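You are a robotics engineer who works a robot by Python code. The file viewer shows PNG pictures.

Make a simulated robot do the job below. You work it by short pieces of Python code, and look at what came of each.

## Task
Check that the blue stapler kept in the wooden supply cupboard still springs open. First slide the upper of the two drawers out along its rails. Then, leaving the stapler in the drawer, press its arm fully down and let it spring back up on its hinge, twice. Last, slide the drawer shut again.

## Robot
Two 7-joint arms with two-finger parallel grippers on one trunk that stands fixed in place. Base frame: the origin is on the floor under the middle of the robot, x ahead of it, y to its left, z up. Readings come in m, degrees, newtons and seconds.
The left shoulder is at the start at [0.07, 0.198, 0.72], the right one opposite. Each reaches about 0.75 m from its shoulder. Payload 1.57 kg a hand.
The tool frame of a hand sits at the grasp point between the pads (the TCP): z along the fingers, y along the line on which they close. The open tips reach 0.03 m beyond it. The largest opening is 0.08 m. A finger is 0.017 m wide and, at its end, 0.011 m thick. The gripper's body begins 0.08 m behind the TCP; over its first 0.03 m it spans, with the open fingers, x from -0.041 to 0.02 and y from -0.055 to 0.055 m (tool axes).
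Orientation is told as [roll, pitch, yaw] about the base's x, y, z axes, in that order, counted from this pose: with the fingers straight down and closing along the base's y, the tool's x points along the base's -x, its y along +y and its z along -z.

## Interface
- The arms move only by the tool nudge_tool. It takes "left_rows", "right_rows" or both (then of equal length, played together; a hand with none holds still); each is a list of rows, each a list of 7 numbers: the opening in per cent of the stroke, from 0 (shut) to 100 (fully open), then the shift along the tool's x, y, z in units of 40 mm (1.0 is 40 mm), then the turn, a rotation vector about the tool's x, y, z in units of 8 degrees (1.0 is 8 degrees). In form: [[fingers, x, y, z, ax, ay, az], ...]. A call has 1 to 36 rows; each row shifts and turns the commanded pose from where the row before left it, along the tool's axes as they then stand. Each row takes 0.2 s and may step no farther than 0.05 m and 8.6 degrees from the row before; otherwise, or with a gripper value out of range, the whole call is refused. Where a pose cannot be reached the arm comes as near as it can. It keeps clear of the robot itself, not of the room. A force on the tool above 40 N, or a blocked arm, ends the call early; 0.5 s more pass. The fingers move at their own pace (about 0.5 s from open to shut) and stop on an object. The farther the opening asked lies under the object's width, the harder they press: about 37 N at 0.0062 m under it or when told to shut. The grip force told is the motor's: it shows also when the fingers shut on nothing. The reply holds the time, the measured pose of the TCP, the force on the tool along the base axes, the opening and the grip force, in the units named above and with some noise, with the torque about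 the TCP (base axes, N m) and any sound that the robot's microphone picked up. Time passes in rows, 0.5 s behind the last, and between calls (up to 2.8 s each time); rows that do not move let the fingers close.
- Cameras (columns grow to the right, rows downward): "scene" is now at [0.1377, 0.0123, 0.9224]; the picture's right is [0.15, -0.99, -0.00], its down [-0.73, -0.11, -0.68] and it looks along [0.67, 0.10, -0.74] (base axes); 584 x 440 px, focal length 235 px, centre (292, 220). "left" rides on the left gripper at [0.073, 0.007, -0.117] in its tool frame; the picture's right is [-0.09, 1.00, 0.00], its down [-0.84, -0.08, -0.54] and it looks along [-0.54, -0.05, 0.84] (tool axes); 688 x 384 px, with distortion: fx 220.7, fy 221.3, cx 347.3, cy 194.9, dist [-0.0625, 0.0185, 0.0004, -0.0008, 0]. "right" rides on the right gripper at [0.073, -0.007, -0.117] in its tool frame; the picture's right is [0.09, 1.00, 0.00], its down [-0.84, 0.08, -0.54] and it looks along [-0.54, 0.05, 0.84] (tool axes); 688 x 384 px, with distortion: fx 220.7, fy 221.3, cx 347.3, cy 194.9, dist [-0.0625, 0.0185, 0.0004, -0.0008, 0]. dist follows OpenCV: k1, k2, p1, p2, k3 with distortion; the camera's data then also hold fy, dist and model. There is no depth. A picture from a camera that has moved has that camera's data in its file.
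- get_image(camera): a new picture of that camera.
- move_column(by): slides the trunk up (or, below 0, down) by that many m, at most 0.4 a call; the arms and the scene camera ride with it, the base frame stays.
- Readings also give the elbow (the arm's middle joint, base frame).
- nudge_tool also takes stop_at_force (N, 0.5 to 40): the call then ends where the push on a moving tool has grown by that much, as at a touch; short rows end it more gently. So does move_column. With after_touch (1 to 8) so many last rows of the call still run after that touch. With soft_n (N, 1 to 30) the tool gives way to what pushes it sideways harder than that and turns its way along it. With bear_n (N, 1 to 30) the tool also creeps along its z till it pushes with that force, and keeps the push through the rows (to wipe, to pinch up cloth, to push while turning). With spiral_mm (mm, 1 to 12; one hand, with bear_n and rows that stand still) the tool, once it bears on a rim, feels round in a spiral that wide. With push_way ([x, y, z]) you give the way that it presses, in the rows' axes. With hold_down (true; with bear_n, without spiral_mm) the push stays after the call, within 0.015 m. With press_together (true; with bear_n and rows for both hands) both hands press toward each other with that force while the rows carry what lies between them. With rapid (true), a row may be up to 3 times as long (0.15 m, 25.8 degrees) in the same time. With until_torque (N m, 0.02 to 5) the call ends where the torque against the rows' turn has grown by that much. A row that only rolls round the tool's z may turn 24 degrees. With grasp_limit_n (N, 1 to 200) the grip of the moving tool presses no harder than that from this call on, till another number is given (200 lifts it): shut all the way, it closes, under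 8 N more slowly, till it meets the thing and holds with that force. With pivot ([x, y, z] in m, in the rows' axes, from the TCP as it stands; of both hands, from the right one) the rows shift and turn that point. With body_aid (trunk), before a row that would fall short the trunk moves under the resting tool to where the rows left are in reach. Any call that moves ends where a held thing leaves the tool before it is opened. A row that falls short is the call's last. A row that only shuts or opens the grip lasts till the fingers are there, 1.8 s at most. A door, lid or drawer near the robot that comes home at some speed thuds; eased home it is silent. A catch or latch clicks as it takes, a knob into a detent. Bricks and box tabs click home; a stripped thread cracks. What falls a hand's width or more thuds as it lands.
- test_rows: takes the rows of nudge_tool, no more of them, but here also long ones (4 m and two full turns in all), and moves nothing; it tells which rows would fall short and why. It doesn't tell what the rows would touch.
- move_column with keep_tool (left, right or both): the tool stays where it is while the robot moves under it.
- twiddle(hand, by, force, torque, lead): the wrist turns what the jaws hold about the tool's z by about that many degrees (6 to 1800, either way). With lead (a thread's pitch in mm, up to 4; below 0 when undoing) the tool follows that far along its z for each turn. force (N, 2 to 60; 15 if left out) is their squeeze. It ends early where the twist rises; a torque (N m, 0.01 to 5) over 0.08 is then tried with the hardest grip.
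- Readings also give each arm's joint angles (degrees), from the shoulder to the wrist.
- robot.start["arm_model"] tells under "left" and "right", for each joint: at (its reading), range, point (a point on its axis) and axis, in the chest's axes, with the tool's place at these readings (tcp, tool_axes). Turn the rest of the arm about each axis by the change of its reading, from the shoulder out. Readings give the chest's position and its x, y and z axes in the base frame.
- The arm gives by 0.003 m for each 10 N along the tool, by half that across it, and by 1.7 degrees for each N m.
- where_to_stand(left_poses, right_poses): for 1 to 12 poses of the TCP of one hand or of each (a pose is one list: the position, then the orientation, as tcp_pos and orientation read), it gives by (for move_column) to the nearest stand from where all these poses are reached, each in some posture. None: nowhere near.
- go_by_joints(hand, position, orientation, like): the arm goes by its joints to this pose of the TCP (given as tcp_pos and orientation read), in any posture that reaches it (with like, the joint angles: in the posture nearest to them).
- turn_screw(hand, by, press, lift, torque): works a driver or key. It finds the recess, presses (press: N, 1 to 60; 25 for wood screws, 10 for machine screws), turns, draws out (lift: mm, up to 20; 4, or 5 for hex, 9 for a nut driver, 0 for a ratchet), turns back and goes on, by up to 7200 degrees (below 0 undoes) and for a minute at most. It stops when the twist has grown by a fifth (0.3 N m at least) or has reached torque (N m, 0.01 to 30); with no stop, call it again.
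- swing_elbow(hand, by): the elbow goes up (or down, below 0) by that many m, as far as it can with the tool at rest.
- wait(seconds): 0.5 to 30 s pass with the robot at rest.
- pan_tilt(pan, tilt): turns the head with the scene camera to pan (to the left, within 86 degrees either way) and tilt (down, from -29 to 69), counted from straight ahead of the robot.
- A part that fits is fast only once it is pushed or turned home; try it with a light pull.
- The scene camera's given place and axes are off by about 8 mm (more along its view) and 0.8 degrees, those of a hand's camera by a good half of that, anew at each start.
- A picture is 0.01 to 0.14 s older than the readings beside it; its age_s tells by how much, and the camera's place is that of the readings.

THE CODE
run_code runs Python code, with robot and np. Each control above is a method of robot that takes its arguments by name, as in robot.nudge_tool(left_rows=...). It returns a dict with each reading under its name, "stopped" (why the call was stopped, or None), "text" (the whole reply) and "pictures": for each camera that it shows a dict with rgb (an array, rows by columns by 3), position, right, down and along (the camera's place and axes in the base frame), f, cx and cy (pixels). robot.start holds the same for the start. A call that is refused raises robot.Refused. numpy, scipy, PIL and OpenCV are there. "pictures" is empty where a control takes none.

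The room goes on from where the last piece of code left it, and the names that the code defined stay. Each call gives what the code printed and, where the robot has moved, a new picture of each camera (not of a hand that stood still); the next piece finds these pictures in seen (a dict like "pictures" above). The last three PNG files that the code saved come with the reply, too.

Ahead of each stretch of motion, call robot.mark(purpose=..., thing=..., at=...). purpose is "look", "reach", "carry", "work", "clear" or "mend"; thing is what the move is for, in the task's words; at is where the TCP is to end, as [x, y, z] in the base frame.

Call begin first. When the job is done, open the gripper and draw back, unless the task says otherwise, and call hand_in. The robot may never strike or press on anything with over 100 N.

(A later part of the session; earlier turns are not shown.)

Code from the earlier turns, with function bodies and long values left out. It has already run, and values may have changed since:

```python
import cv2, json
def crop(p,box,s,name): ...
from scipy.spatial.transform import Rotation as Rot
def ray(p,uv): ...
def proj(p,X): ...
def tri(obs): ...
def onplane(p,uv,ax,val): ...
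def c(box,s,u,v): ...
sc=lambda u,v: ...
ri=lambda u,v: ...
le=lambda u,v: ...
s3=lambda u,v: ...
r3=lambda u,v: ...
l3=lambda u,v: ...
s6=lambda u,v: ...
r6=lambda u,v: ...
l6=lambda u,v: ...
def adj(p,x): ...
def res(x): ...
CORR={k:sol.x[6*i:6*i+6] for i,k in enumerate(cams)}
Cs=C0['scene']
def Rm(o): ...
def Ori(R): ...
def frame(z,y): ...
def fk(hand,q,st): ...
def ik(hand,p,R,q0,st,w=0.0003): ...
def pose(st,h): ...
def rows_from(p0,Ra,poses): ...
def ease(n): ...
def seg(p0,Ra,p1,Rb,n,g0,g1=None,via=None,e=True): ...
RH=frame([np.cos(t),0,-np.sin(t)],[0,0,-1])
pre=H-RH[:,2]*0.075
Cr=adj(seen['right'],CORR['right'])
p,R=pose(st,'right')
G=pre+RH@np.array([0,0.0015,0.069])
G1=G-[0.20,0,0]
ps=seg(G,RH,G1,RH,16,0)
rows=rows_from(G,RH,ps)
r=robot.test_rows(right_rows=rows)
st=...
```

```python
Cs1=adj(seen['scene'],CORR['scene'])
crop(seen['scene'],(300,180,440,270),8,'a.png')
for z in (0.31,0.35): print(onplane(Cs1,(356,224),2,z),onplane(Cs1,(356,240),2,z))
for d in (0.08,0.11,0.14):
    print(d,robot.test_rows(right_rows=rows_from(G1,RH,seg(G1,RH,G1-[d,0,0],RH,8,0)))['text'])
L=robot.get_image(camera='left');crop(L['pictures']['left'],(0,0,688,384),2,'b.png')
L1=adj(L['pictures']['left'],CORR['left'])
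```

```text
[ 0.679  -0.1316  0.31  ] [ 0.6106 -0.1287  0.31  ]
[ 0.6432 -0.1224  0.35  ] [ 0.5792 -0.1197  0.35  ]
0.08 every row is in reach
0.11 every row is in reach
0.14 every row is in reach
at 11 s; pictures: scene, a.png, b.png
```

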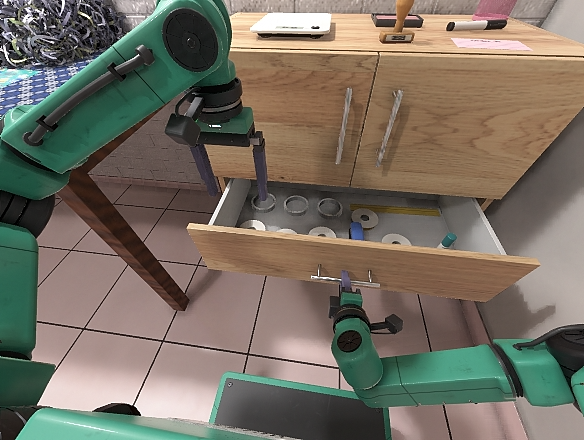

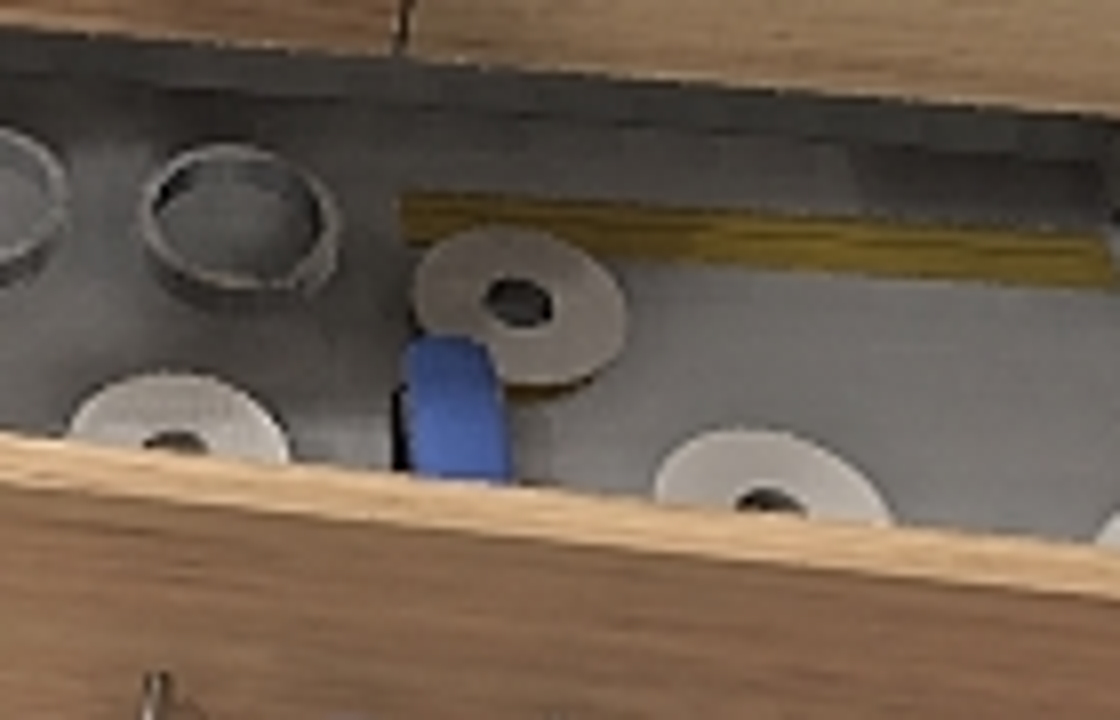

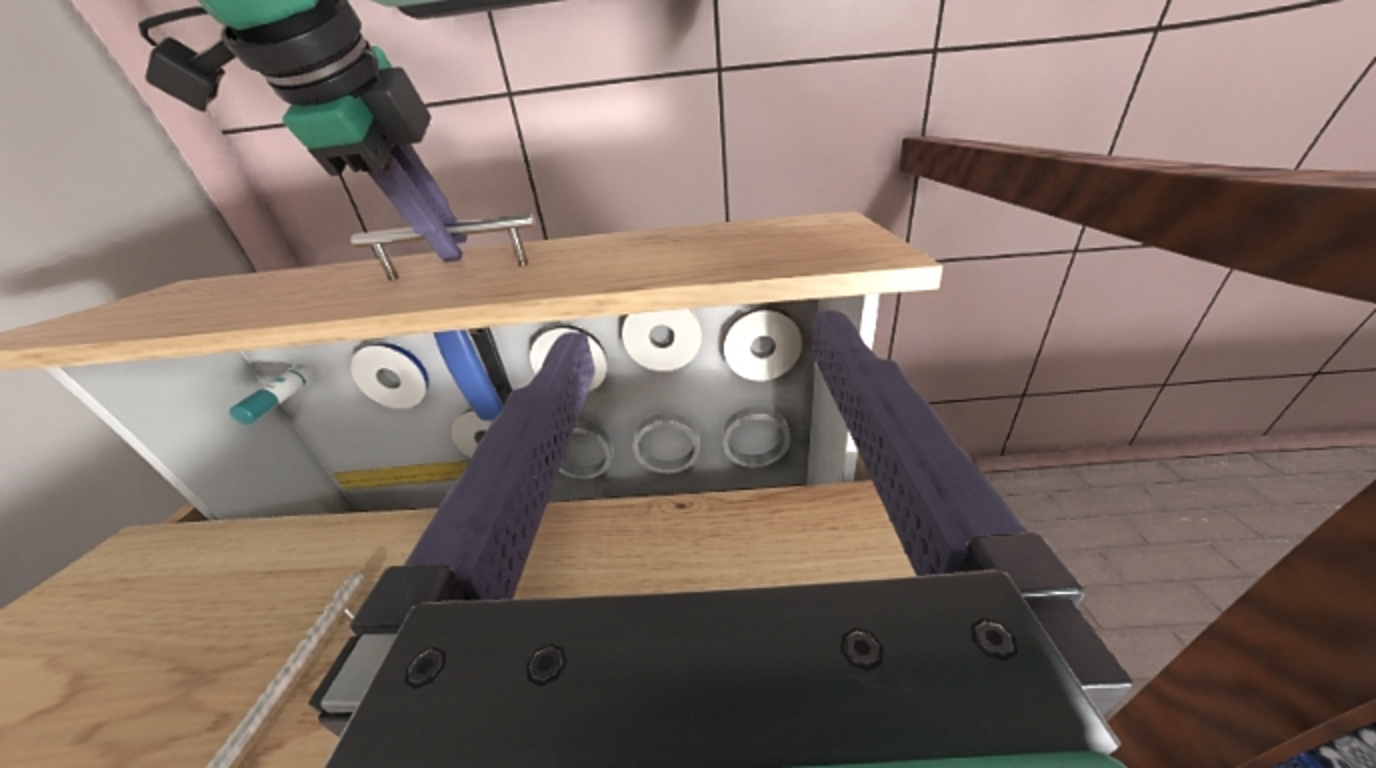

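```python
G2=G1-[0.11,0,0]
robot.mark(purpose='work',thing='upper drawer',at=list(map(float,G2)))
st=robot.nudge_tool(right_rows=rows_from(G1,RH,seg(G1,RH,G2,RH,22,0,e=False)),stop_at_force=7)
print(st['text'])
L=robot.get_image(camera='left');crop(L['pictures']['left'],(0,0,688,384),2,'b.png')
L2=adj(L['pictures']['left'],CORR['left'])
```

```text
clock: 15.3
left_tcp_pos: [0.4302, 0.1478, 0.665]
left_orientation: [-0.1, 0.1, -0.1]
left_ft_force: [0.4, 0.3, -0.5]
left_torque: [0.03, -0.02, 0.01]
left_opening: 0.0798
left_finger_force: 0.1
left_joint angles: [94.8, 45.1, -64.6, 111.2, 104.7, -115.3, 70.1]
left_elbow: [0.2631, 0.3566, 0.7493]
right_tcp_pos: [0.309, -0.0784, 0.3835]
right_orientation: [-60.1, 0.1, 89.9]
right_ft_force: [4.8, 2.2, -0.9]
right_torque: [0.02, -0.04, 0.04]
right_opening: 0.0115
right_finger_force: 36.5
right_joint angles: [36.4, 44.3, -120.6, 125.9, -42.6, -96.1, 24.0]
right_elbow: [0.1772, -0.3557, 0.5553]
right joints allow a turn about the tool's z of: [160.0, -210.0]
trunk travel left (down, up): [-0.294, 0.646]
chest position: [0.002, 0.0011, 0.7184]
chest axes: [[1.0, 0.0001, -0.0024], [-0.0001, 1.0, -0.0004], [0.0024, 0.0004, 1.0]]
head pan, tilt: [8.4, 47.4]
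at 15 s; pictures: scene, right, b.png
```

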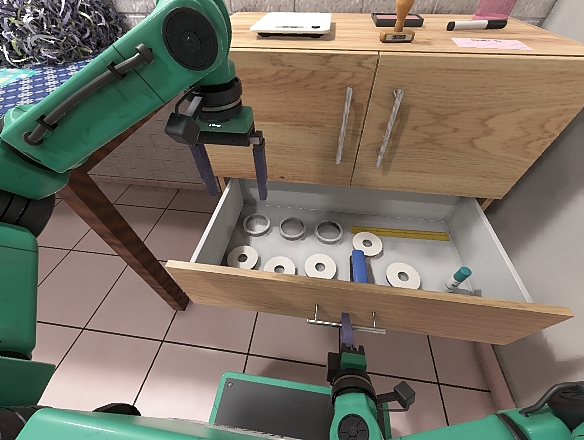

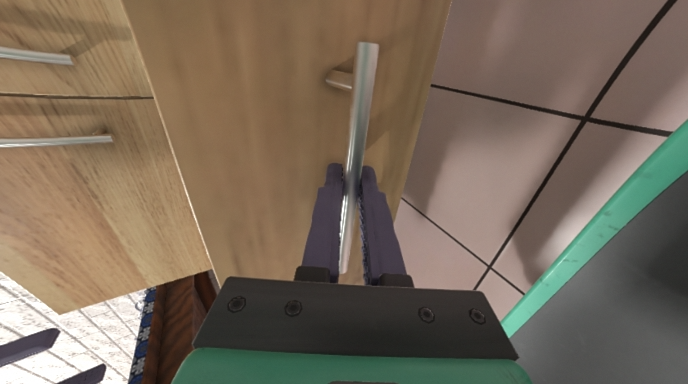

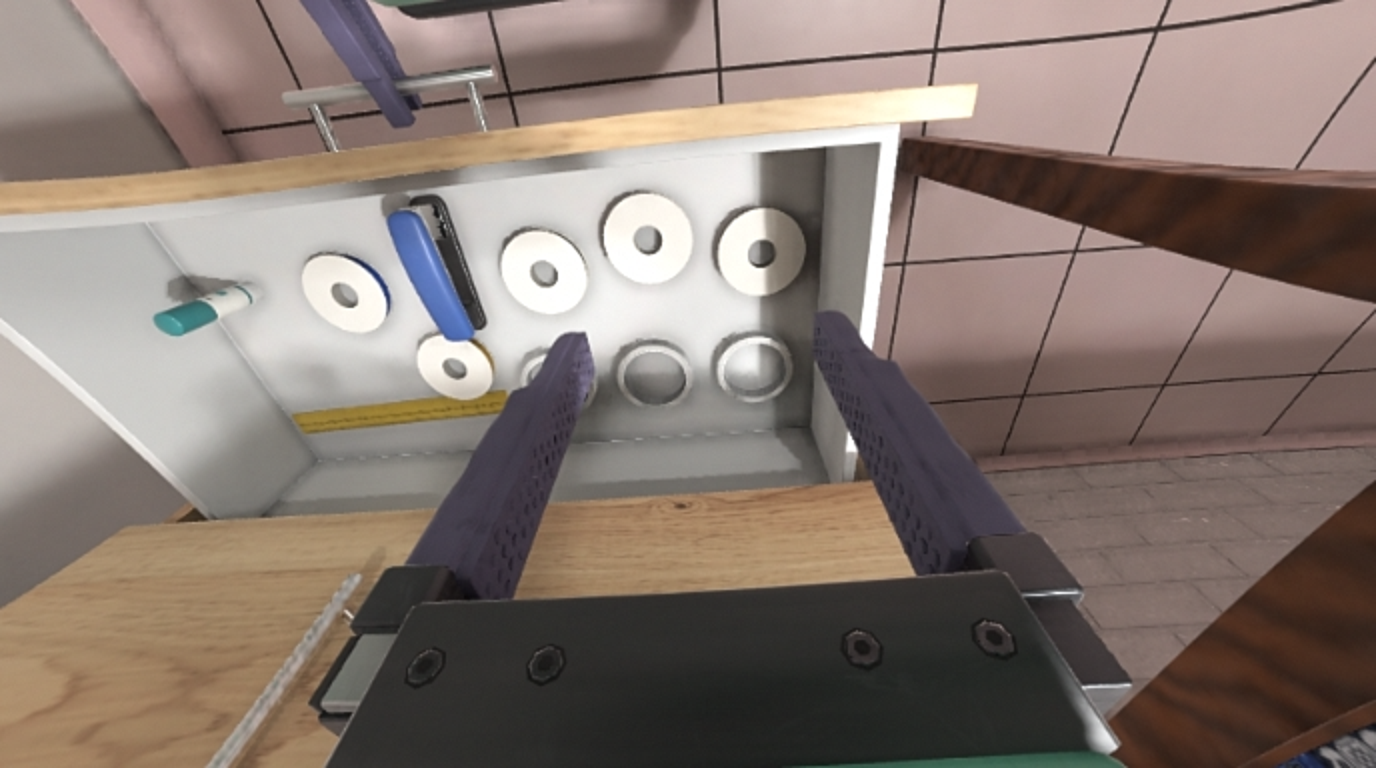

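```python
def avg(cam,n=6):
    ims=[robot.get_image(camera=cam)['pictures'][cam] for i in range(n)]
    q=dict(ims[-1]);q['rgb']=np.mean([np.asarray(i['rgb'],float) for i in ims],0)
    for k in ('position','right','down','along'): q[k]=np.mean([i[k] for i in ims],0)
    return adj(q,CORR[cam])
L2=avg('left');Cs2=avg('scene')
crop(L2,(170,85,270,185),10,'a.png')
crop(Cs2,(320,225,400,295),12,'b.png')
```

```text
at 15 s; pictures: a.png, b.png
```

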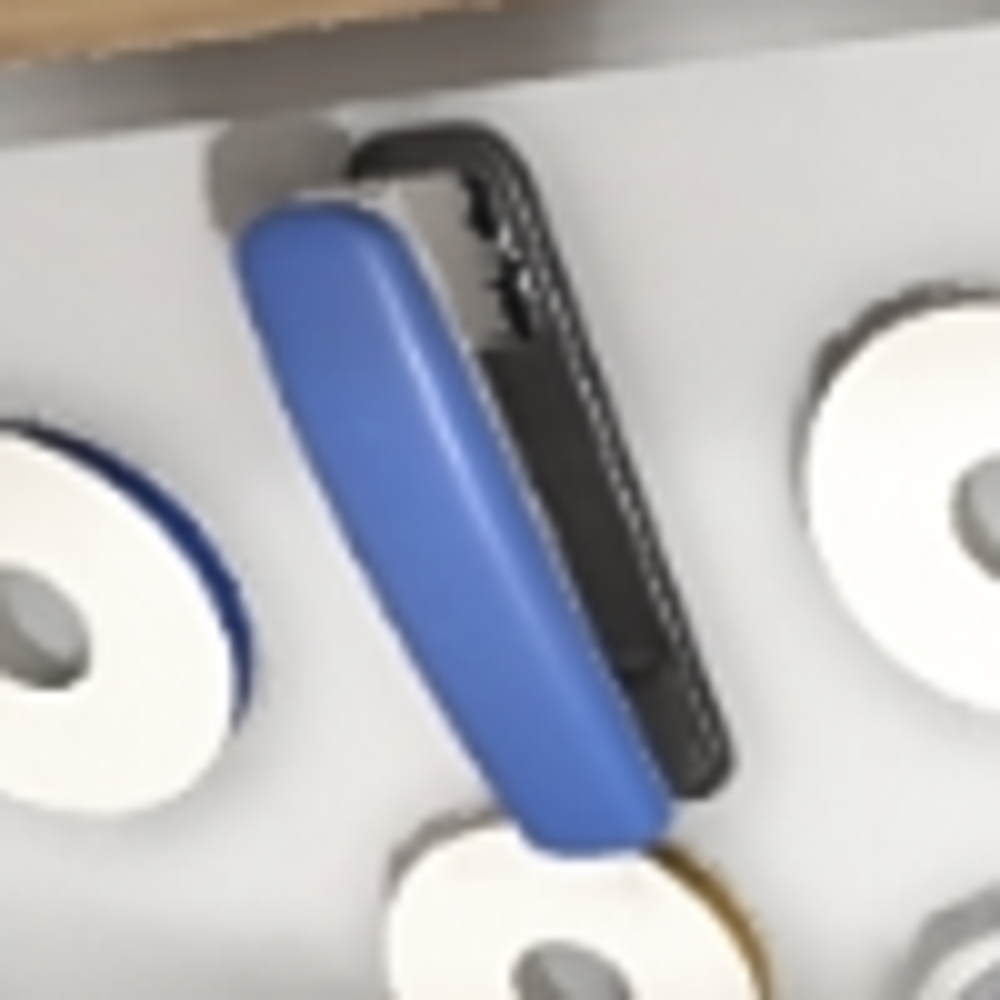

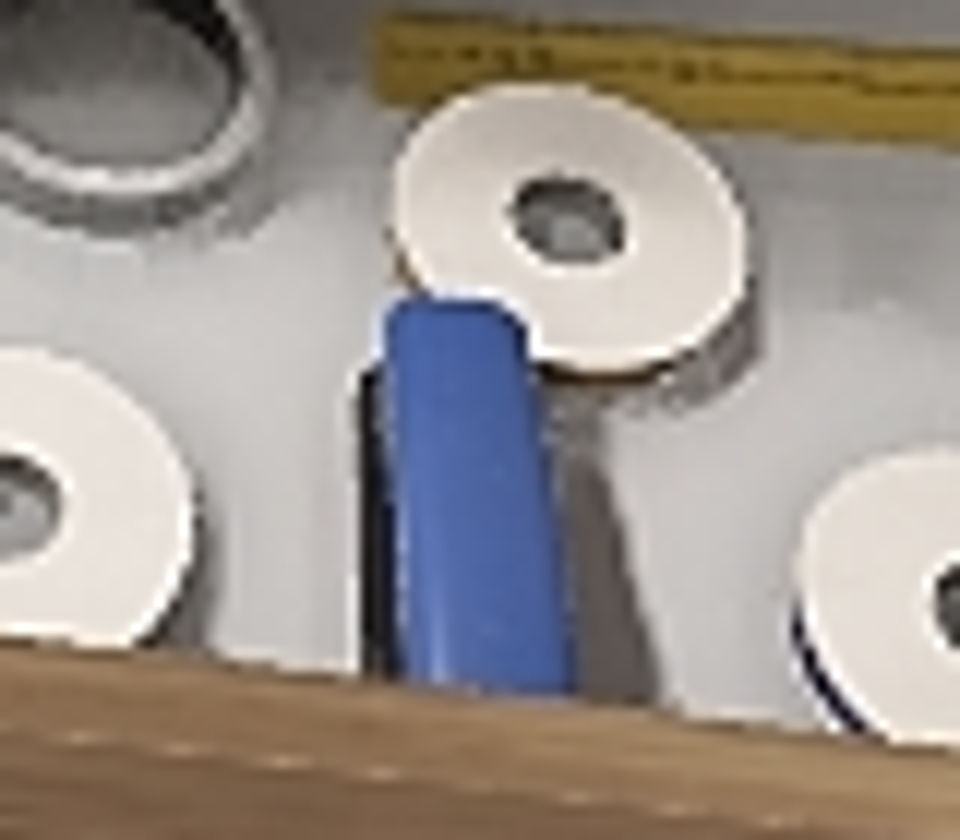

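```python
la=lambda u,v:(L2,c((170,85),10,u,v)); sa=lambda u,v:(Cs2,c((320,225),12,u,v))
print('reel',tri([la(572,990),sa(570,220)]))
print('nose',tri([la(600,857),sa(455,297)]))
print('nose L',tri([la(668,830),sa(386,312)]))
print('nose R',tri([la(530,845),sa(520,310)]))
print('base L',tri([la(728,785),sa(360,372)]))
print('ruler R',tri([(L2,(301/2,433/2)),(Cs2,(448,232))]))
print('floor corner',tri([(L2,(808/2,427/2)),(Cs2,(245,203))]),tri([(L2,(318/2,461/2)),(Cs2,(447,221))]))
for z in (0.33,0.34,0.35,0.36):
    print(z,[onplane(*la(u,v),2,z) for u,v in [(310,205),(440,530),(590,850)]],[onplane(*sa(u,v),2,z) for u,v in [(495,680),(457,305)]])
for z in (0.30,0.31):
    print(z,[onplane(*la(u,v),2,z) for u,v in [(520,165),(733,760),(350,165),(430,122),(690,800)]])
```

```text
reel (array([ 0.5937, -0.1589,  0.3224]), [array([ 0., -0.]), array([ 0., -0.])])
nose (array([ 0.5493, -0.1234,  0.3454]), [array([ 0.1, -0.2]), array([ 0.1, -0.2])])
nose L (array([ 0.5457, -0.1076,  0.3418]), [array([ 0.2, -0.4]), array([ 0.2, -0.3])])
nose R (array([ 0.545 , -0.1376,  0.3474]), [array([-0.1,  0.2]), array([-0.1,  0.1])])
base L (array([ 0.5482, -0.1068,  0.3119]), [array([ 0.3, -0.5]), array([ 0.2, -0.4])])
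ruler R (array([ 0.6813, -0.427 ,  0.3115]), [array([ 0.1, -0.2]), array([ 0. , -0.1])])
floor corner (array([0.7536, 0.2806, 0.2846]), [array([-0.2,  0.2]), array([-0.1,  0.1])]) (array([ 0.7424, -0.4465,  0.2998]), [array([ 0.1, -0.1]), array([ 0. , -0.1])])
0.33 [array([ 0.4128, -0.1396,  0.33  ]), array([ 0.4788, -0.1399,  0.33  ]), array([ 0.5546, -0.1354,  0.33  ])] [array([ 0.4557, -0.1306,  0.33  ]), array([ 0.5576, -0.127 ,  0.33  ])]
0.34 [array([ 0.4116, -0.1331,  0.34  ]), array([ 0.4761, -0.1333,  0.34  ]), array([ 0.5503, -0.129 ,  0.34  ])] [array([ 0.4503, -0.1282,  0.34  ]), array([ 0.5504, -0.1247,  0.34  ])]
0.35 [array([ 0.4104, -0.1265,  0.35  ]), array([ 0.4735, -0.1268,  0.35  ]), array([ 0.546 , -0.1225,  0.35  ])] [array([ 0.4448, -0.1258,  0.35  ]), array([ 0.5431, -0.1224,  0.35  ])]
0.36 [array([ 0.4092, -0.1199,  0.36  ]), array([ 0.4708, -0.1202,  0.36  ]), array([ 0.5416, -0.116 ,  0.36  ])] [array([ 0.4393, -0.1235,  0.36  ]), array([ 0.5359, -0.12  ,  0.36  ])]
0.3 [array([ 0.4136, -0.1114,  0.3   ]), array([ 0.5481, -0.1112,  0.3   ]), array([ 0.4097, -0.1474,  0.3   ]), array([ 0.4035, -0.1271,  0.3   ]), array([ 0.5571, -0.1252,  0.3   ])]
0.31 [array([ 0.4125, -0.1059,  0.31  ]), array([ 0.5441, -0.1056,  0.31  ]), array([ 0.4086, -0.1411,  0.31  ]), array([ 0.4026, -0.1212,  0.31  ]), array([ 0.553 , -0.1194,  0.31  ])]
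at 15 s; pictures: none, as the robot has not moved
```

```python
pl,Rl=pose(st,'left')
TIP=np.array([0.531,-0.123,0.352])
for yaw in (-90,-60,0):
  for (lx,ly) in [(0,0),(6,0),(10,0),(14,0),(18,0)]:
    R=Rot.from_euler('xy',[-ly,-lx],degrees=True).as_matrix()@Rm([0,0,yaw])
    T=TIP-R[:,2]*0.03
    ps=seg(pl,Rl,T+[0,0,0.06],R,18,100,0,via=T+[-0.03,0.05,0.25])+seg(T+[0,0,0.06],R,T-[0,0,0.035],R,5,0,e=False)
    r=robot.test_rows(left_rows=rows_from(pl,Rl,ps))
    q=np.array(st['left_joint angles'])
    for g,p,Rr in ps: q,e=ik('left',p,Rr,q,st)
    print(yaw,lx,R[:,0],R[:,2],r['text'][:400],np.round(q),round(e,3))
```

```text
-90 0 [-0.  1.  0.] [ 0.  0. -1.] left hand would fall short: row 16, 17, 18, 19, 20, 21, 22, 23 (row 16: joint 2 at its end (1 is at the shoulder); short by 0.017 m and 4.0 degrees; no clear posture reaches the last pose from here; it does with the tool turned by [-21.0, -21.0, 0.0] degrees about the base axes; with body_aid the robot looks for a place from which the rows are in reach) [  71.  -23. -101.   30.   83.  -68.  -34.] 0.265
-90 6 [-0.  1. -0.] [ 0.1045  0.     -0.9945] left hand would fall short: row 19, 20, 21, 22, 23 (row 19: the arm would meet the robot's body; short by 0.018 m and 0.0 degrees; the last pose is in reach with the trunk moved by -0.1 m; with body_aid the robot looks for a place from which the rows are in reach) [  71.  -23. -103.   32.   78.  -67.  -30.] 0.138
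-90 10 [-0.  1. -0.] [ 0.1736  0.     -0.9848] left hand would fall short: row 22, 23 (row 22: the arm would meet the robot's body; short by 0.011 m and 0.0 degrees; the last pose is in reach with the trunk moved by -0.05 m; with body_aid the robot looks for a place from which the rows are in reach) [  70.  -23. -104.   34.   75.  -66.  -26.] 0.059
-90 14 [-0.  1. -0.] [ 0.2419  0.     -0.9703] every row is in reach [  70.  -21. -105.   39.   70.  -65.  -21.] 0.0
-90 18 [-0.  1. -0.] [ 0.309   0.     -0.9511] every row is in reach [  71.  -16. -108.   49.   64.  -64.  -13.] 0.0
-60 0 [-0.5    0.866  0.   ] [ 0.  0. -1.] left hand would fall short: row 16, 17, 18, 19, 20, 21, 22, 23 (row 16: joint 2 at its end (1 is at the shoulder); short by 0.018 m and 3.0 degrees; no clear posture reaches the last pose from here; it does with the tool turned by [-8.0, -29.0, 0.0] degrees about the base axes; with body_aid the robot looks for a place from which the rows are in reach) [  71.  -23. -101.   30.   83.  -68.   -4.] 0.266
-60 6 [-0.4973  0.866  -0.0523] [ 0.1045  0.     -0.9945] left hand would fall short: row 19, 20, 21, 22, 23 (row 19: the arm would meet the robot's body; short by 0.019 m and 0.0 degrees; the last pose is in reach with the trunk moved by -0.1 m; with body_aid the robot looks for a place from which the rows are in reach) [  71.  -23. -103.   32.   78.  -67.    0.] 0.138
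-60 10 [-0.4924  0.866  -0.0868] [ 0.1736  0.     -0.9848] left hand would fall short: row 22, 23 (row 22: the arm would meet the robot's body; short by 0.011 m and 0.0 degrees; the last pose is in reach with the trunk moved by -0.05 m; with body_aid the robot looks for a place from which the rows are in reach) [  70.  -23. -104.   34.   75.  -66.    4.] 0.059
-60 14 [-0.4851  0.866  -0.121 ] [ 0.2419  0.     -0.9703] every row is in reach [  69.  -21. -104.   38.   69.  -65.    9.] 0.0
-60 18 [-0.4755  0.866  -0.1545] [ 0.309   0.     -0.9511] every row is in reach [  70.  -16. -107.   49.   63.  -64.   17.] 0.0
0 0 [-1.  0.  0.] [ 0.  0. -1.] left hand would fall short: row 16, 17, 18, 19, 20, 21, 22, 23 (row 16: joint 2 at its end (1 is at the shoulder); short by 0.018 m and 0.0 degrees; no clear posture reaches the last pose from here; it does with the tool turned by [-21.0, -21.0, 0.0] degrees about the base axes; with body_aid the robot looks for a place from which the rows are in reach) [  71.  -23. -101.   30.   83.  -68.   56.] 0.266
0 6 [-0.9945  0.     -0.1045] [ 0.1045  0.     -0.9945] left hand would fall short: row 19, 20, 21, 22, 23 (row 19: the arm would meet the robot's body; short by 0.019 m and 0.0 degrees; the last pose is in reach with the trunk moved by -0.1 m; with body_aid the robot looks for a place from which the rows are in reach) [  71.  -23. -103.   32.   78.  -67.   60.] 0.138
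0 10 [-0.9848  0.     -0.1736] [ 0.1736  0.     -0.9848] left hand would fall short: row 22, 23 (row 22: the arm would meet the robot's body; short by 0.012 m and 0.0 degrees; the last pose is in reach with the trunk moved by -0.05 m; with body_aid the robot looks for a place from which the rows are in reach) [  70.  -23. -104.   34.   75.  -66.   64.] 0.059
0 14 [-0.9703  0.     -0.2419] [ 0.2419  0.     -0.9703] every row is in reach [  69.  -21. -103.   38.   67.  -66.   68.] 0.0
0 18 [-0.9511  0.     -0.309 ] [ 0.309   0.     -0.9511] every row is in reach [  69.  -16. -105.   49.   61.  -65.   77.] 0.0
at 15 s; pictures: scene
```

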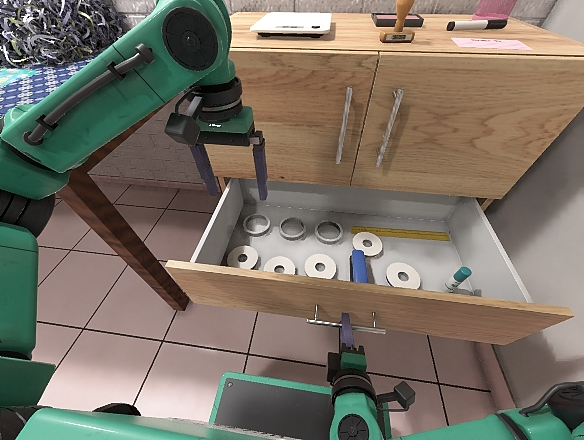

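```python
RP=Rot.from_euler('y',-18,degrees=True).as_matrix()@Rm([0,0,-90])
TIP=np.array([0.538,-0.123,0.355])
T0=TIP-RP[:,2]*0.03
A=T0+[0,0,0.03]
ps=seg(pl,Rl,A,RP,20,100,0,via=A+[-0.03,0.02,0.19])
ps=[(max(0,100-(i+1)*10),p,R) for i,(g,p,R) in enumerate(ps)]
rows=rows_from(pl,Rl,ps)
r=robot.test_rows(left_rows=rows+rows_from(A,RP,seg(A,RP,A-[0,0,0.07],RP,5,0)));print(r['text'])
if 'every row' in r['text']:
    robot.mark(purpose='reach',thing="blue stapler's arm",at=list(map(float,A)))
    st=robot.nudge_tool(left_rows=rows);print(A);print(st['text'])
```

```text
every row is in reach
[ 0.5287 -0.123   0.4135]
clock: 20.5
left_tcp_pos: [0.5296, -0.1225, 0.415]
left_orientation: [18.1, 0.0, -89.8]
left_ft_force: [-0.7, -0.2, -0.7]
left_torque: [-0.01, -0.03, -0.02]
left_opening: 0.0
left_finger_force: 28.6
left_joint angles: [83.0, -11.8, -108.0, 61.3, 73.0, -68.2, -9.3]
left_elbow: [0.3053, 0.1214, 0.6818]
right_tcp_pos: [0.3085, -0.0784, 0.3835]
right_orientation: [-60.0, 0.1, 89.9]
right_ft_force: [5.8, 3.4, 1.5]
right_torque: [-0.13, -0.01, -0.14]
right_opening: 0.0115
right_finger_force: 37.5
right_joint angles: [36.2, 44.1, -120.6, 125.6, -42.5, -96.1, 24.1]
right_elbow: [0.1758, -0.3558, 0.5549]
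left joints allow a turn about the tool's z of: [160.0, -190.0]
trunk travel left (down, up): [-0.294, 0.646]
chest position: [0.0017, 0.0, 0.7216]
chest axes: [[1.0, 0.0, -0.0024], [0.0, 1.0, 0.0007], [0.0024, -0.0007, 1.0]]
head pan, tilt: [8.4, 47.4]
at 20 s; pictures: scene, left
```

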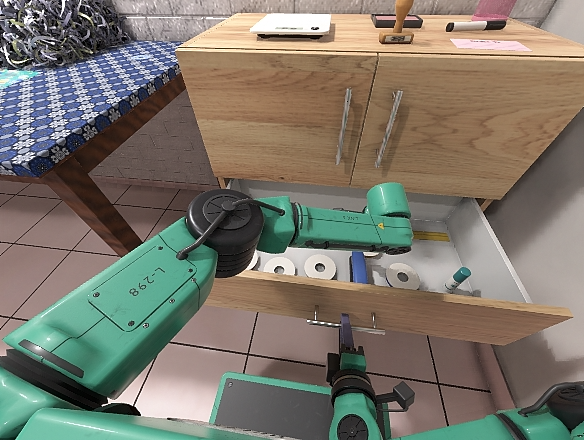

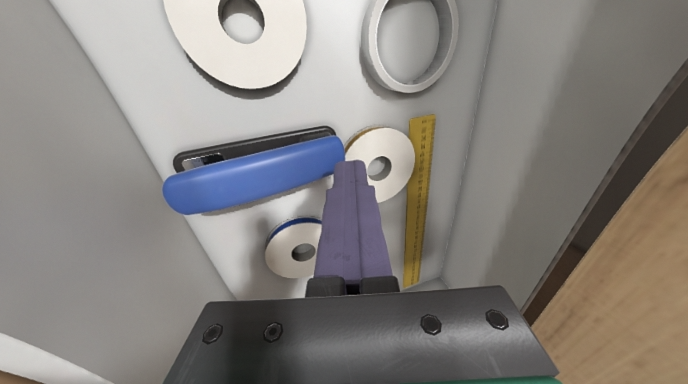

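```python
L3=avg('left')
crop(L3,(150,100,400,240),5,'a.png')
p,R=pose(st,'left')
for v in ([0.0085,-0.011,0.03],[0.0085,0.011,0.03],[0.0085,0,0.03]): print(p+R@v,proj(L3,p+R@v))
for X in ([0.5493,-0.1234,0.3454],[0.5457,-0.1076,0.3418],[0.5482,-0.1068,0.3119],[0.5937,-0.1589,0.3224],[0.528,-0.123,0.352]): print(X,(proj(L3,X)+.5-[150,100])*5)
def blue(p):
    a=np.asarray(p['rgb'],float);m=((a[...,2]-a[...,0])>35)&((a[...,2]-a[...,0])>0.33*a[...,2])&(a[...,1]>a[...,0]+5)
    n,lab,stt,_=cv2.connectedComponentsWithStats(m.astype(np.uint8))
    u,v=np.round(proj(p,[0.49,-0.123,0.35])).astype(int)
    return lab==lab[v,u]
g=np.mgrid[0.39:0.57:0.001,-0.16:-0.09:0.001,0.31:0.39:0.001].reshape(3,-1).T
def projN(p,X):
    d=X-p['position'];cc=np.c_[d@p['right'],d@p['down'],d@p['along']]
    K=np.array([[p['f'],0,p['cx']],[0,p.get('fy',p['f']),p['cy']],[0,0,1]])
    return cv2.projectPoints(cc,np.zeros(3),np.zeros(3),K,np.array(p.get('dist',np.zeros(5)),float))[0][:,0]
ok=np.ones(len(g),bool)
for cam in (L2,L3,Cs2):
    m=blue(cam);uv=np.round(projN(cam,g)).astype(int)
    k=m[uv[:,1],uv[:,0]]
    if cam is Cs2: k|=uv[:,1]>280
    ok&=k
V=g[ok]
for x in np.arange(0.41,0.56,0.01):
    s=V[abs(V[:,0]-x)<0.0006]
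    if len(s): print(round(x,3),s.mean(0)[1:],s.min(0)[1:],s.max(0)[1:])
```

```text
[ 0.5284 -0.114   0.3831] [329.9765 160.0246]
[ 0.5493 -0.1139  0.3899] [360.9776 157.5078]
[ 0.5389 -0.114   0.3865] [345.4272 158.7588]
[0.5493, -0.1234, 0.3454] [970.1457 250.5338]
[0.5457, -0.1076, 0.3418] [935.6984 161.5117]
[0.5482, -0.1068, 0.3119] [906.3569 115.8139]
[0.5937, -0.1589, 0.3224] [1145.0363  330.4117]
[0.528, -0.123, 0.352] [861.6897 285.1561]
0.41 [-0.1251  0.3601] [-0.131  0.355] [-0.12   0.364]
0.42 [-0.1335  0.3435] [-0.16  0.31] [-0.109  0.382]
0.43 [-0.1313  0.347 ] [-0.16  0.31] [-0.102  0.39 ]
0.44 [-0.1312  0.3473] [-0.16  0.31] [-0.1   0.39]
0.45 [-0.1306  0.3476] [-0.16  0.31] [-0.101  0.39 ]
0.46 [-0.1291  0.3479] [-0.16  0.31] [-0.098  0.39 ]
0.47 [-0.1269  0.3497] [-0.16  0.31] [-0.098  0.39 ]
0.48 [-0.1265  0.3496] [-0.154  0.31 ] [-0.099  0.39 ]
0.49 [-0.1264  0.3487] [-0.152  0.31 ] [-0.099  0.39 ]
0.5 [-0.1253  0.3479] [-0.153  0.31 ] [-0.097  0.39 ]
0.51 [-0.1242  0.3472] [-0.151  0.31 ] [-0.097  0.39 ]
0.52 [-0.1251  0.344 ] [-0.152  0.31 ] [-0.1    0.383]
0.53 [-0.1264  0.3387] [-0.149  0.31 ] [-0.104  0.37 ]
0.54 [-0.1281  0.3321] [-0.15  0.31] [-0.108  0.357]
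0.55 [-0.1311  0.324 ] [-0.148  0.31 ] [-0.118  0.341]
at 20 s; pictures: a.png
```

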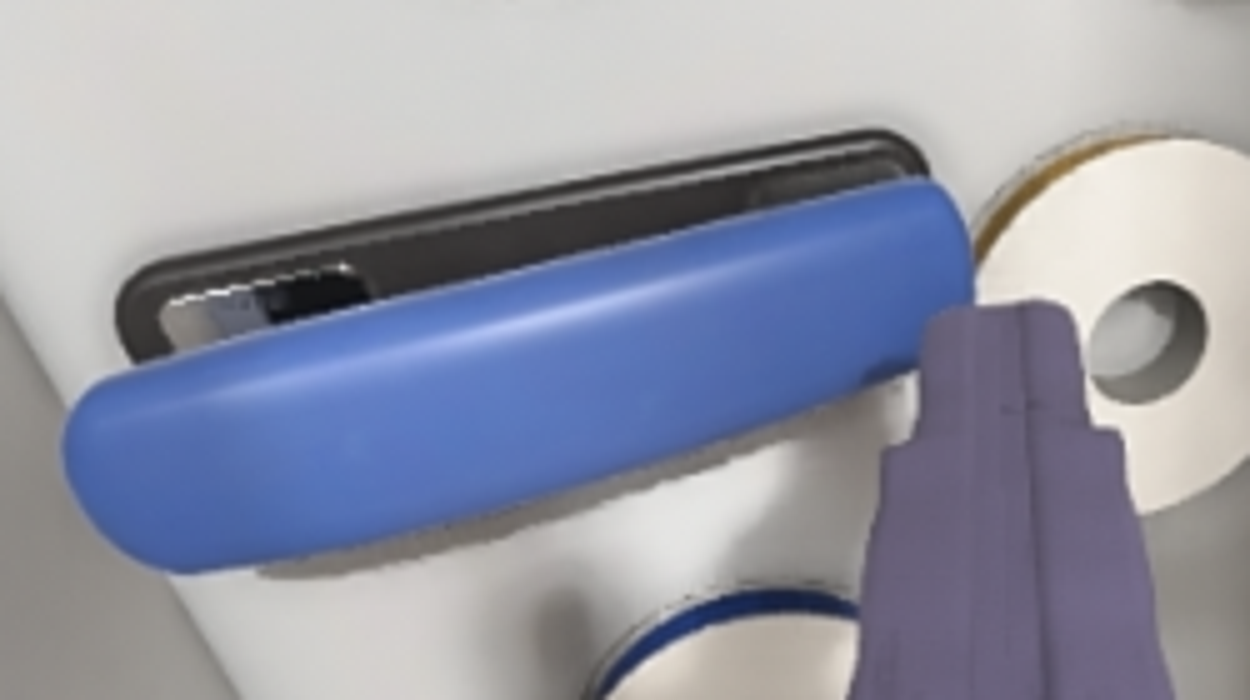

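```python
def drow(d,R=RP,g=0): return [float(g)]+list(map(float,R.T@np.array(d,float)/0.04))+[0.,0.,0.]
def brief(s,h='left'):
    print(s['clock'],s['stopped'],s[h+'_tcp_pos'],s[h+'_orientation'],s[h+'_ft_force'],s[h+'_torque'])
    print([l for l in s['text'].split('\n') if not l.startswith(('left_','right_','chest','head','trunk','clock','left joints','right joints'))])
robot.mark(purpose='reach',thing="blue stapler's arm",at=[0.529,-0.124,0.385])
rows=[drow([-0.00025,-0.0004,-0.005])]*4+[drow([0,0,-0.0025])]*10
st=robot.nudge_tool(left_rows=rows,stop_at_force=3)
brief(st)
```

```text
22.9 stopped in row 10 (left hand): the force on the tool changed by as much as was asked; the commanded pose now lies on the row's line, as far along as the tool got [0.5277, -0.1236, 0.3853] [18.1, 0.2, -89.6] [1.6, 1.4, 1.0] [0.04, 0.0, -0.03]
["stopped in row 10 (left hand): the force on the tool changed by as much as was asked; the commanded pose now lies on the row's line, as far along as the tool got"]
at 23 s; pictures: scene, left
```

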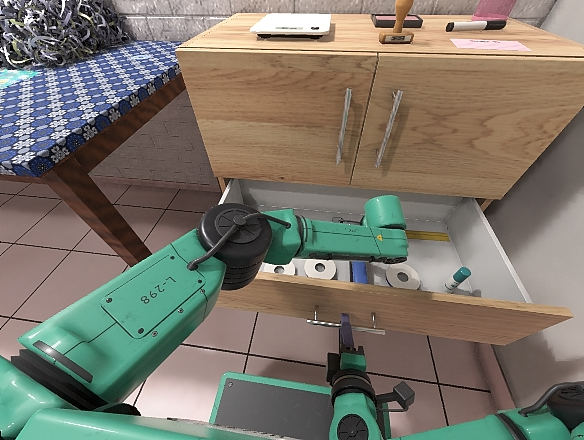

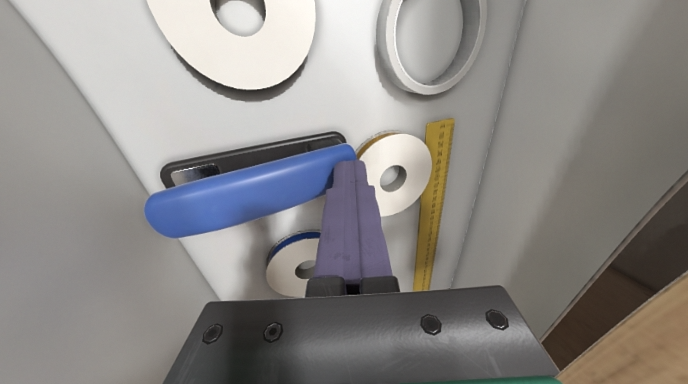

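```python
L4=avg('left');crop(L4,(130,100,400,250),5,'a.png')
st_touch=st
p,R=pose(st,'left')
for v in ([0.0085,-0.011,0.03],[0,-0.011,0.03],[-0.0085,-0.011,0.03]): print(p+R@v,(proj(L4,p+R@v)+.5-[130,100])*5)
```

```text
[ 0.5265 -0.115   0.3534] [993.4697 287.5294]
[ 0.5266 -0.1235  0.3534] [1001.3386  341.3907]
[ 0.5266 -0.132   0.3533] [1008.8022  392.3811]
at 23 s; pictures: a.png
```

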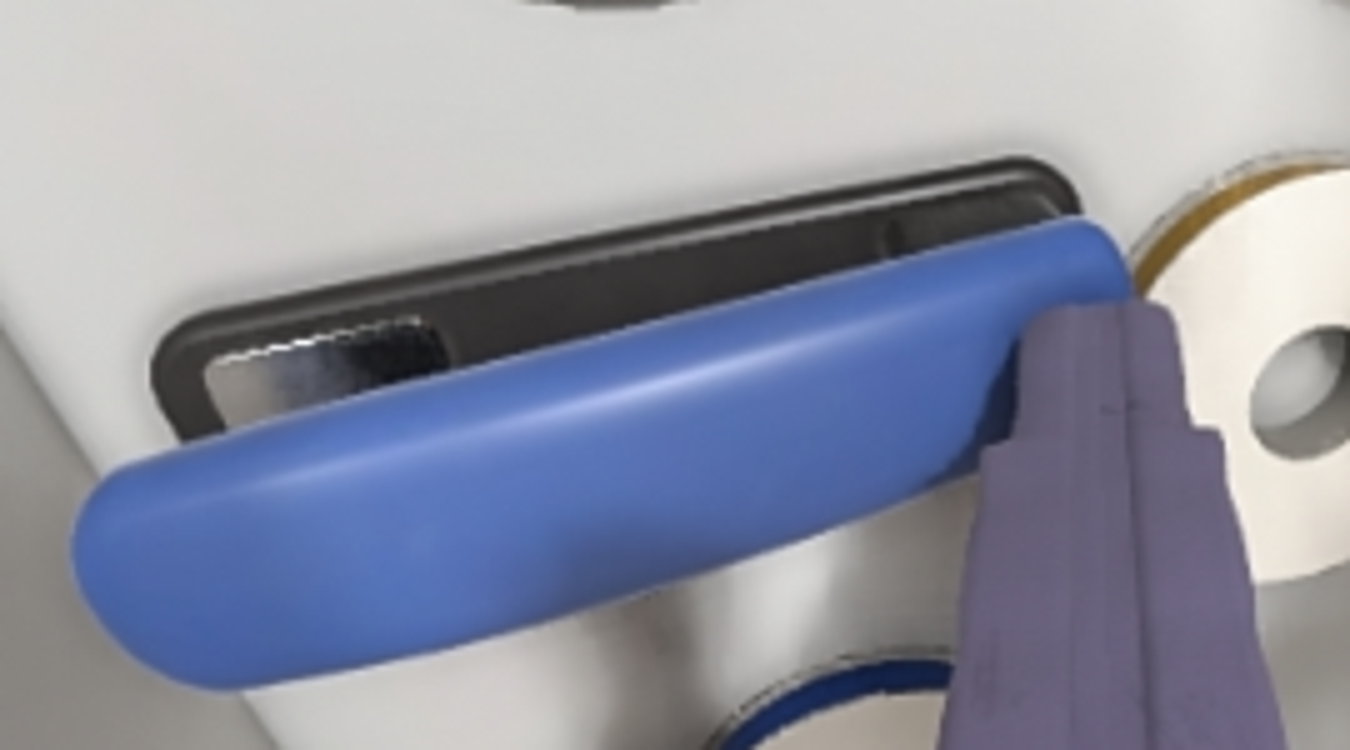

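```python
l3=lambda u,v:(L3,c((150,100),5,u,v)); l4=lambda u,v:(L4,c((130,100),5,u,v))
print('plate near',tri([la(465,172),l3(160,305),l4(207,365)]))
print('plate far',tri([la(535,342),l3(352,263),l4(432,316)]))
print('block',tri([la(655,665),l3(748,190),l4(885,225)]))
print('block end',tri([l3(895,160),l4(1045,195)]))
for nm,f,pp in [('L2 lower',la,[(400,235),(470,360),(540,500),(620,690),(665,800)]),('L3 lower',l3,[(110,380),(300,318),(600,245),(750,213),(900,180)]),('L4 lower',l4,[(120,468),(400,385),(700,305),(900,255),(1070,217)]),
   ('L2 upper',la,[(235,260),(270,385),(360,570),(450,725),(520,835)]),('L3 upper',l3,[(170,572),(400,540),(650,462),(880,385)]),('L4 upper',l4,[(210,690),(450,650),(750,560),(950,480)])]:
    y=-0.107 if 'lower' in nm else -0.137
    print(nm,[onplane(*f(u,v),1,y)[[0,2]] for u,v in pp])
print('plate on z',[onplane(*la(u,v),2,0.315) for u,v in [(465,172),(390,180),(300,195),(535,342),(478,352)]])
def enh(p,box,s,name,gam=0.5):
    q=dict(p);q['rgb']=255*(np.asarray(p['rgb'],float)/255)**gam;crop(q,box,s,name)
enh(L4,(150,150,240,210),12,'a.png');enh(L4,(280,115,370,175),12,'b.png');enh(L2,(185,90,255,180),12,'c.png')
```

```text
plate near (array([ 0.4117, -0.1149,  0.3162]), [array([-0.4, -0.1]), array([0.4, 0.5]), array([-0.3, -1.5])])
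plate far (array([ 0.445 , -0.1134,  0.3177]), [array([-0.9, -0.2]), array([ 0.9, -0.1]), array([-0.6, -2.1])])
block (array([ 0.5165, -0.1143,  0.3155]), [array([-0.9, -0.4]), array([ 1.5, -0.5]), array([-0.6, -1.6])])
block end (array([ 0.5369, -0.1043,  0.3488]), [array([-0.2,  0.5]), array([ 0.3, -0.5])])
L2 lower [array([0.4166, 0.3571]), array([0.4414, 0.3502]), array([0.4711, 0.3446]), array([0.5135, 0.3419]), array([0.5398, 0.3407])]
L3 lower [array([0.424 , 0.3691]), array([0.4463, 0.36  ]), array([0.4886, 0.3542]), array([0.512 , 0.3527]), array([0.5373, 0.3502])]
L4 lower [array([0.4242, 0.3706]), array([0.4522, 0.364 ]), array([0.4875, 0.3584]), array([0.5141, 0.355 ]), array([0.5388, 0.3531])]
L2 upper [array([0.4167, 0.3621]), array([0.4385, 0.3671]), array([0.4758, 0.3641]), array([0.512 , 0.3571]), array([0.5411, 0.3496])]
L3 upper [array([0.4182, 0.3693]), array([0.4514, 0.3757]), array([0.4881, 0.3701]), array([0.5269, 0.3621])]
L4 upper [array([0.4197, 0.3719]), array([0.4485, 0.3762]), array([0.4856, 0.373 ]), array([0.5142, 0.3655])]
plate on z [array([ 0.412 , -0.1149,  0.315 ]), array([ 0.4118, -0.1309,  0.315 ]), array([ 0.4125, -0.1507,  0.315 ]), array([ 0.4461, -0.1132,  0.315 ]), array([ 0.4467, -0.1261,  0.315 ])]
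at 23 s; pictures: a.png, b.png, c.png
```

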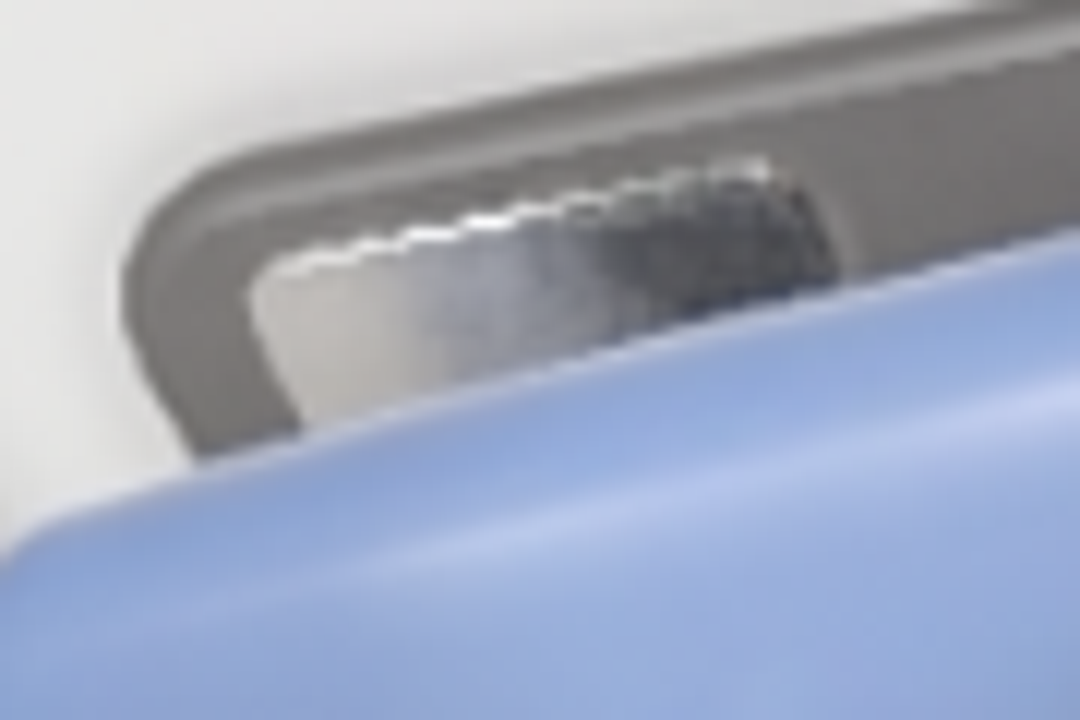

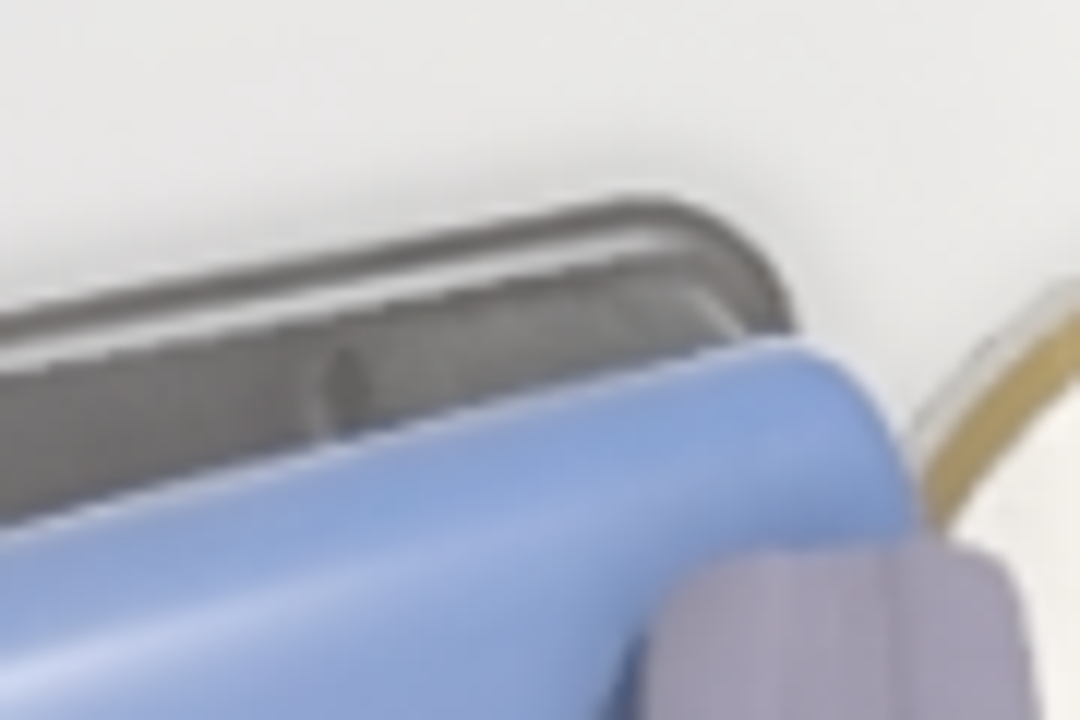

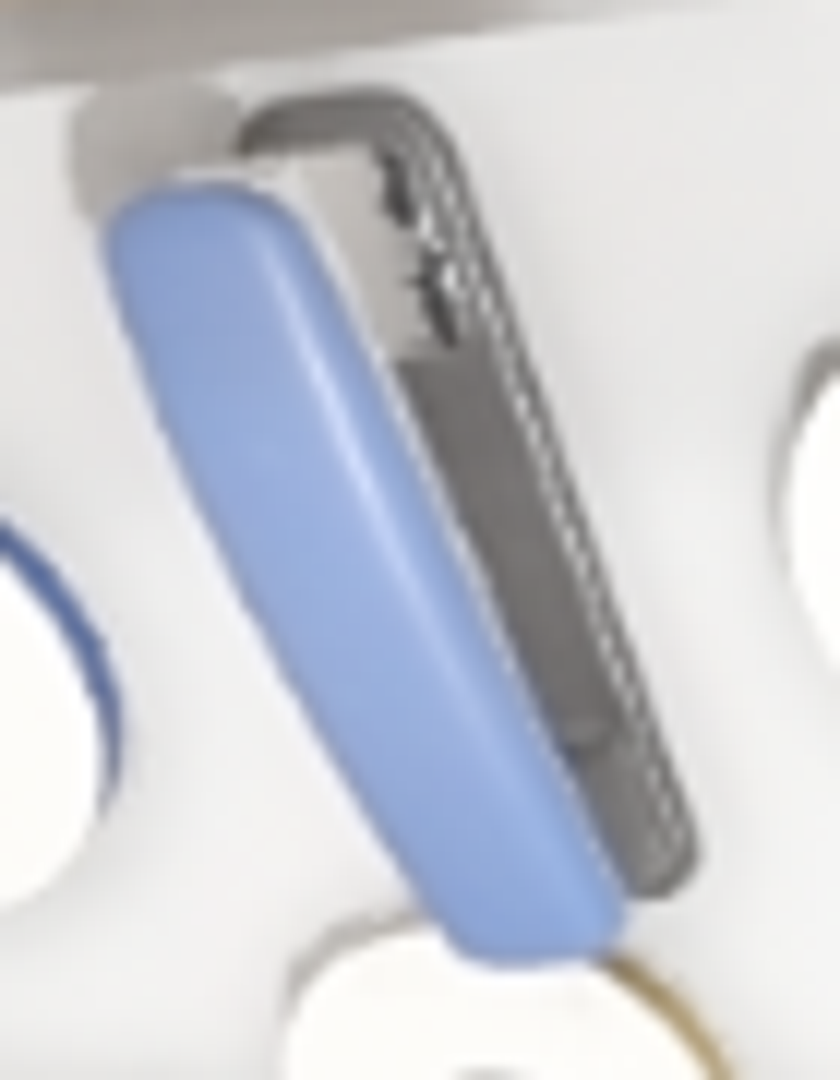

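```python
print('panel',[onplane(L2,(u/2-.5,v/2-.5),2,0.479) for u,v in [(977,85),(974,117),(500,130),(500,162)]])
print('box wall',tri([(L2,(880/2,143/2)),(L2,(880/2,143/2)),(Cs2,(196,263))])[0],[onplane(L2,(881/2-.5,143/2-.5),1,y) for y in (0.275,0.285)])
print('floor edge',[onplane(L2,(u/2-.5,v/2-.5),2,0.302) for u,v in [(826,148),(500,178)]])
p,R=pose(st,'left')
for uv in [(207,303),(502,286)]:
    o,d=ray(L4,uv);o=R.T@(o-p);d=R.T@d;print('body',o+d*(-0.08-o[2])/d[2])
RQ=Rot.from_euler('y',3,degrees=True).as_matrix()@Rm([0,0,-90])
B=np.array([0.432,-0.123,0.386])-RQ[:,2]*0.03
ps=seg(p,R,B,RQ,10,0,via=p+[-0.005,0,0.045])
rows=rows_from(p,R,ps)
print([np.round(a+Rr@[0,-0.011,0.03],3) for g,a,Rr in ps])
print(robot.test_rows(left_rows=rows+rows_from(B,RQ,seg(B,RQ,B-[0,0,0.055],RQ,5,0)))['text'])
q=np.array(st['left_joint angles'])
for g_,a,Rr in ps+seg(B,RQ,B-[0,0,0.045],RQ,5,0): q,e=ik('left',a,Rr,q,st)
print(q,e,fk('left',q,st)[2])
```

```text
panel [array([0.3578, 0.3184, 0.479 ]), array([0.374 , 0.3204, 0.479 ]), array([0.357 , 0.0378, 0.479 ]), array([0.374 , 0.0324, 0.479 ])]
box wall [0.3886 0.2763 0.4442] [array([0.3863, 0.275 , 0.4543]), array([0.3885, 0.285 , 0.4272])]
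floor edge [array([0.3994, 0.278 , 0.302 ]), array([ 0.3967, -0.0446,  0.302 ])]
body [ 0.012  -0.0393 -0.08  ]
body [ 0.0123  0.0464 -0.08  ]
[array([ 0.525, -0.124,  0.359]), array([ 0.521, -0.124,  0.366]), array([ 0.515, -0.123,  0.373]), array([ 0.507, -0.123,  0.379]), array([ 0.495, -0.123,  0.384]), array([ 0.48 , -0.123,  0.388]), array([ 0.464, -0.123,  0.389]), array([ 0.448, -0.123,  0.389]), array([ 0.433, -0.123,  0.388]), array([ 0.421, -0.123,  0.387])]
every row is in reach
[  76.6532  -10.5431 -102.8097   64.5168   85.3239  -75.8517  -13.2247] 1.06750004442358e-05 [[ 0.0698  0.1337  0.7217]
 [ 0.0698  0.1985  0.7217]
 [ 0.1415  0.1848  0.7047]
 [ 0.3026  0.1261  0.6601]
 [ 0.3483  0.0468  0.6332]
 [ 0.4446 -0.1231  0.5807]
 [ 0.4417 -0.1231  0.5257]]
at 23 s; pictures: scene
```

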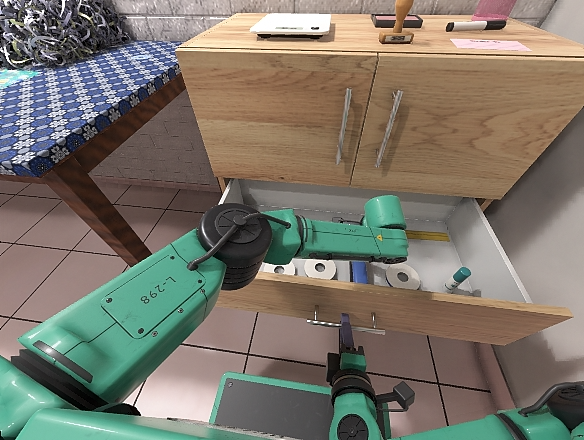

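```python
B=np.array([0.434,-0.123,0.386])-RQ[:,2]*0.03
ps=seg(p,R,B,RQ,11,0,via=p+[-0.003,0,0.055])
robot.mark(purpose='mend',thing="nose of the blue stapler's arm",at=list(map(float,B)))
st=robot.nudge_tool(left_rows=rows_from(p,R,ps));print(B);brief(st)
L5=avg('left');crop(L5,(280,90,560,250),5,'a.png')
```

```text
[ 0.4356 -0.123   0.416 ]
25.5 None [0.436, -0.1234, 0.4143] [-3.0, -0.1, -90.3] [-0.7, 0.6, 0.2] [0.0, 0.01, -0.01]
[]
at 26 s; pictures: scene, left, a.png
```

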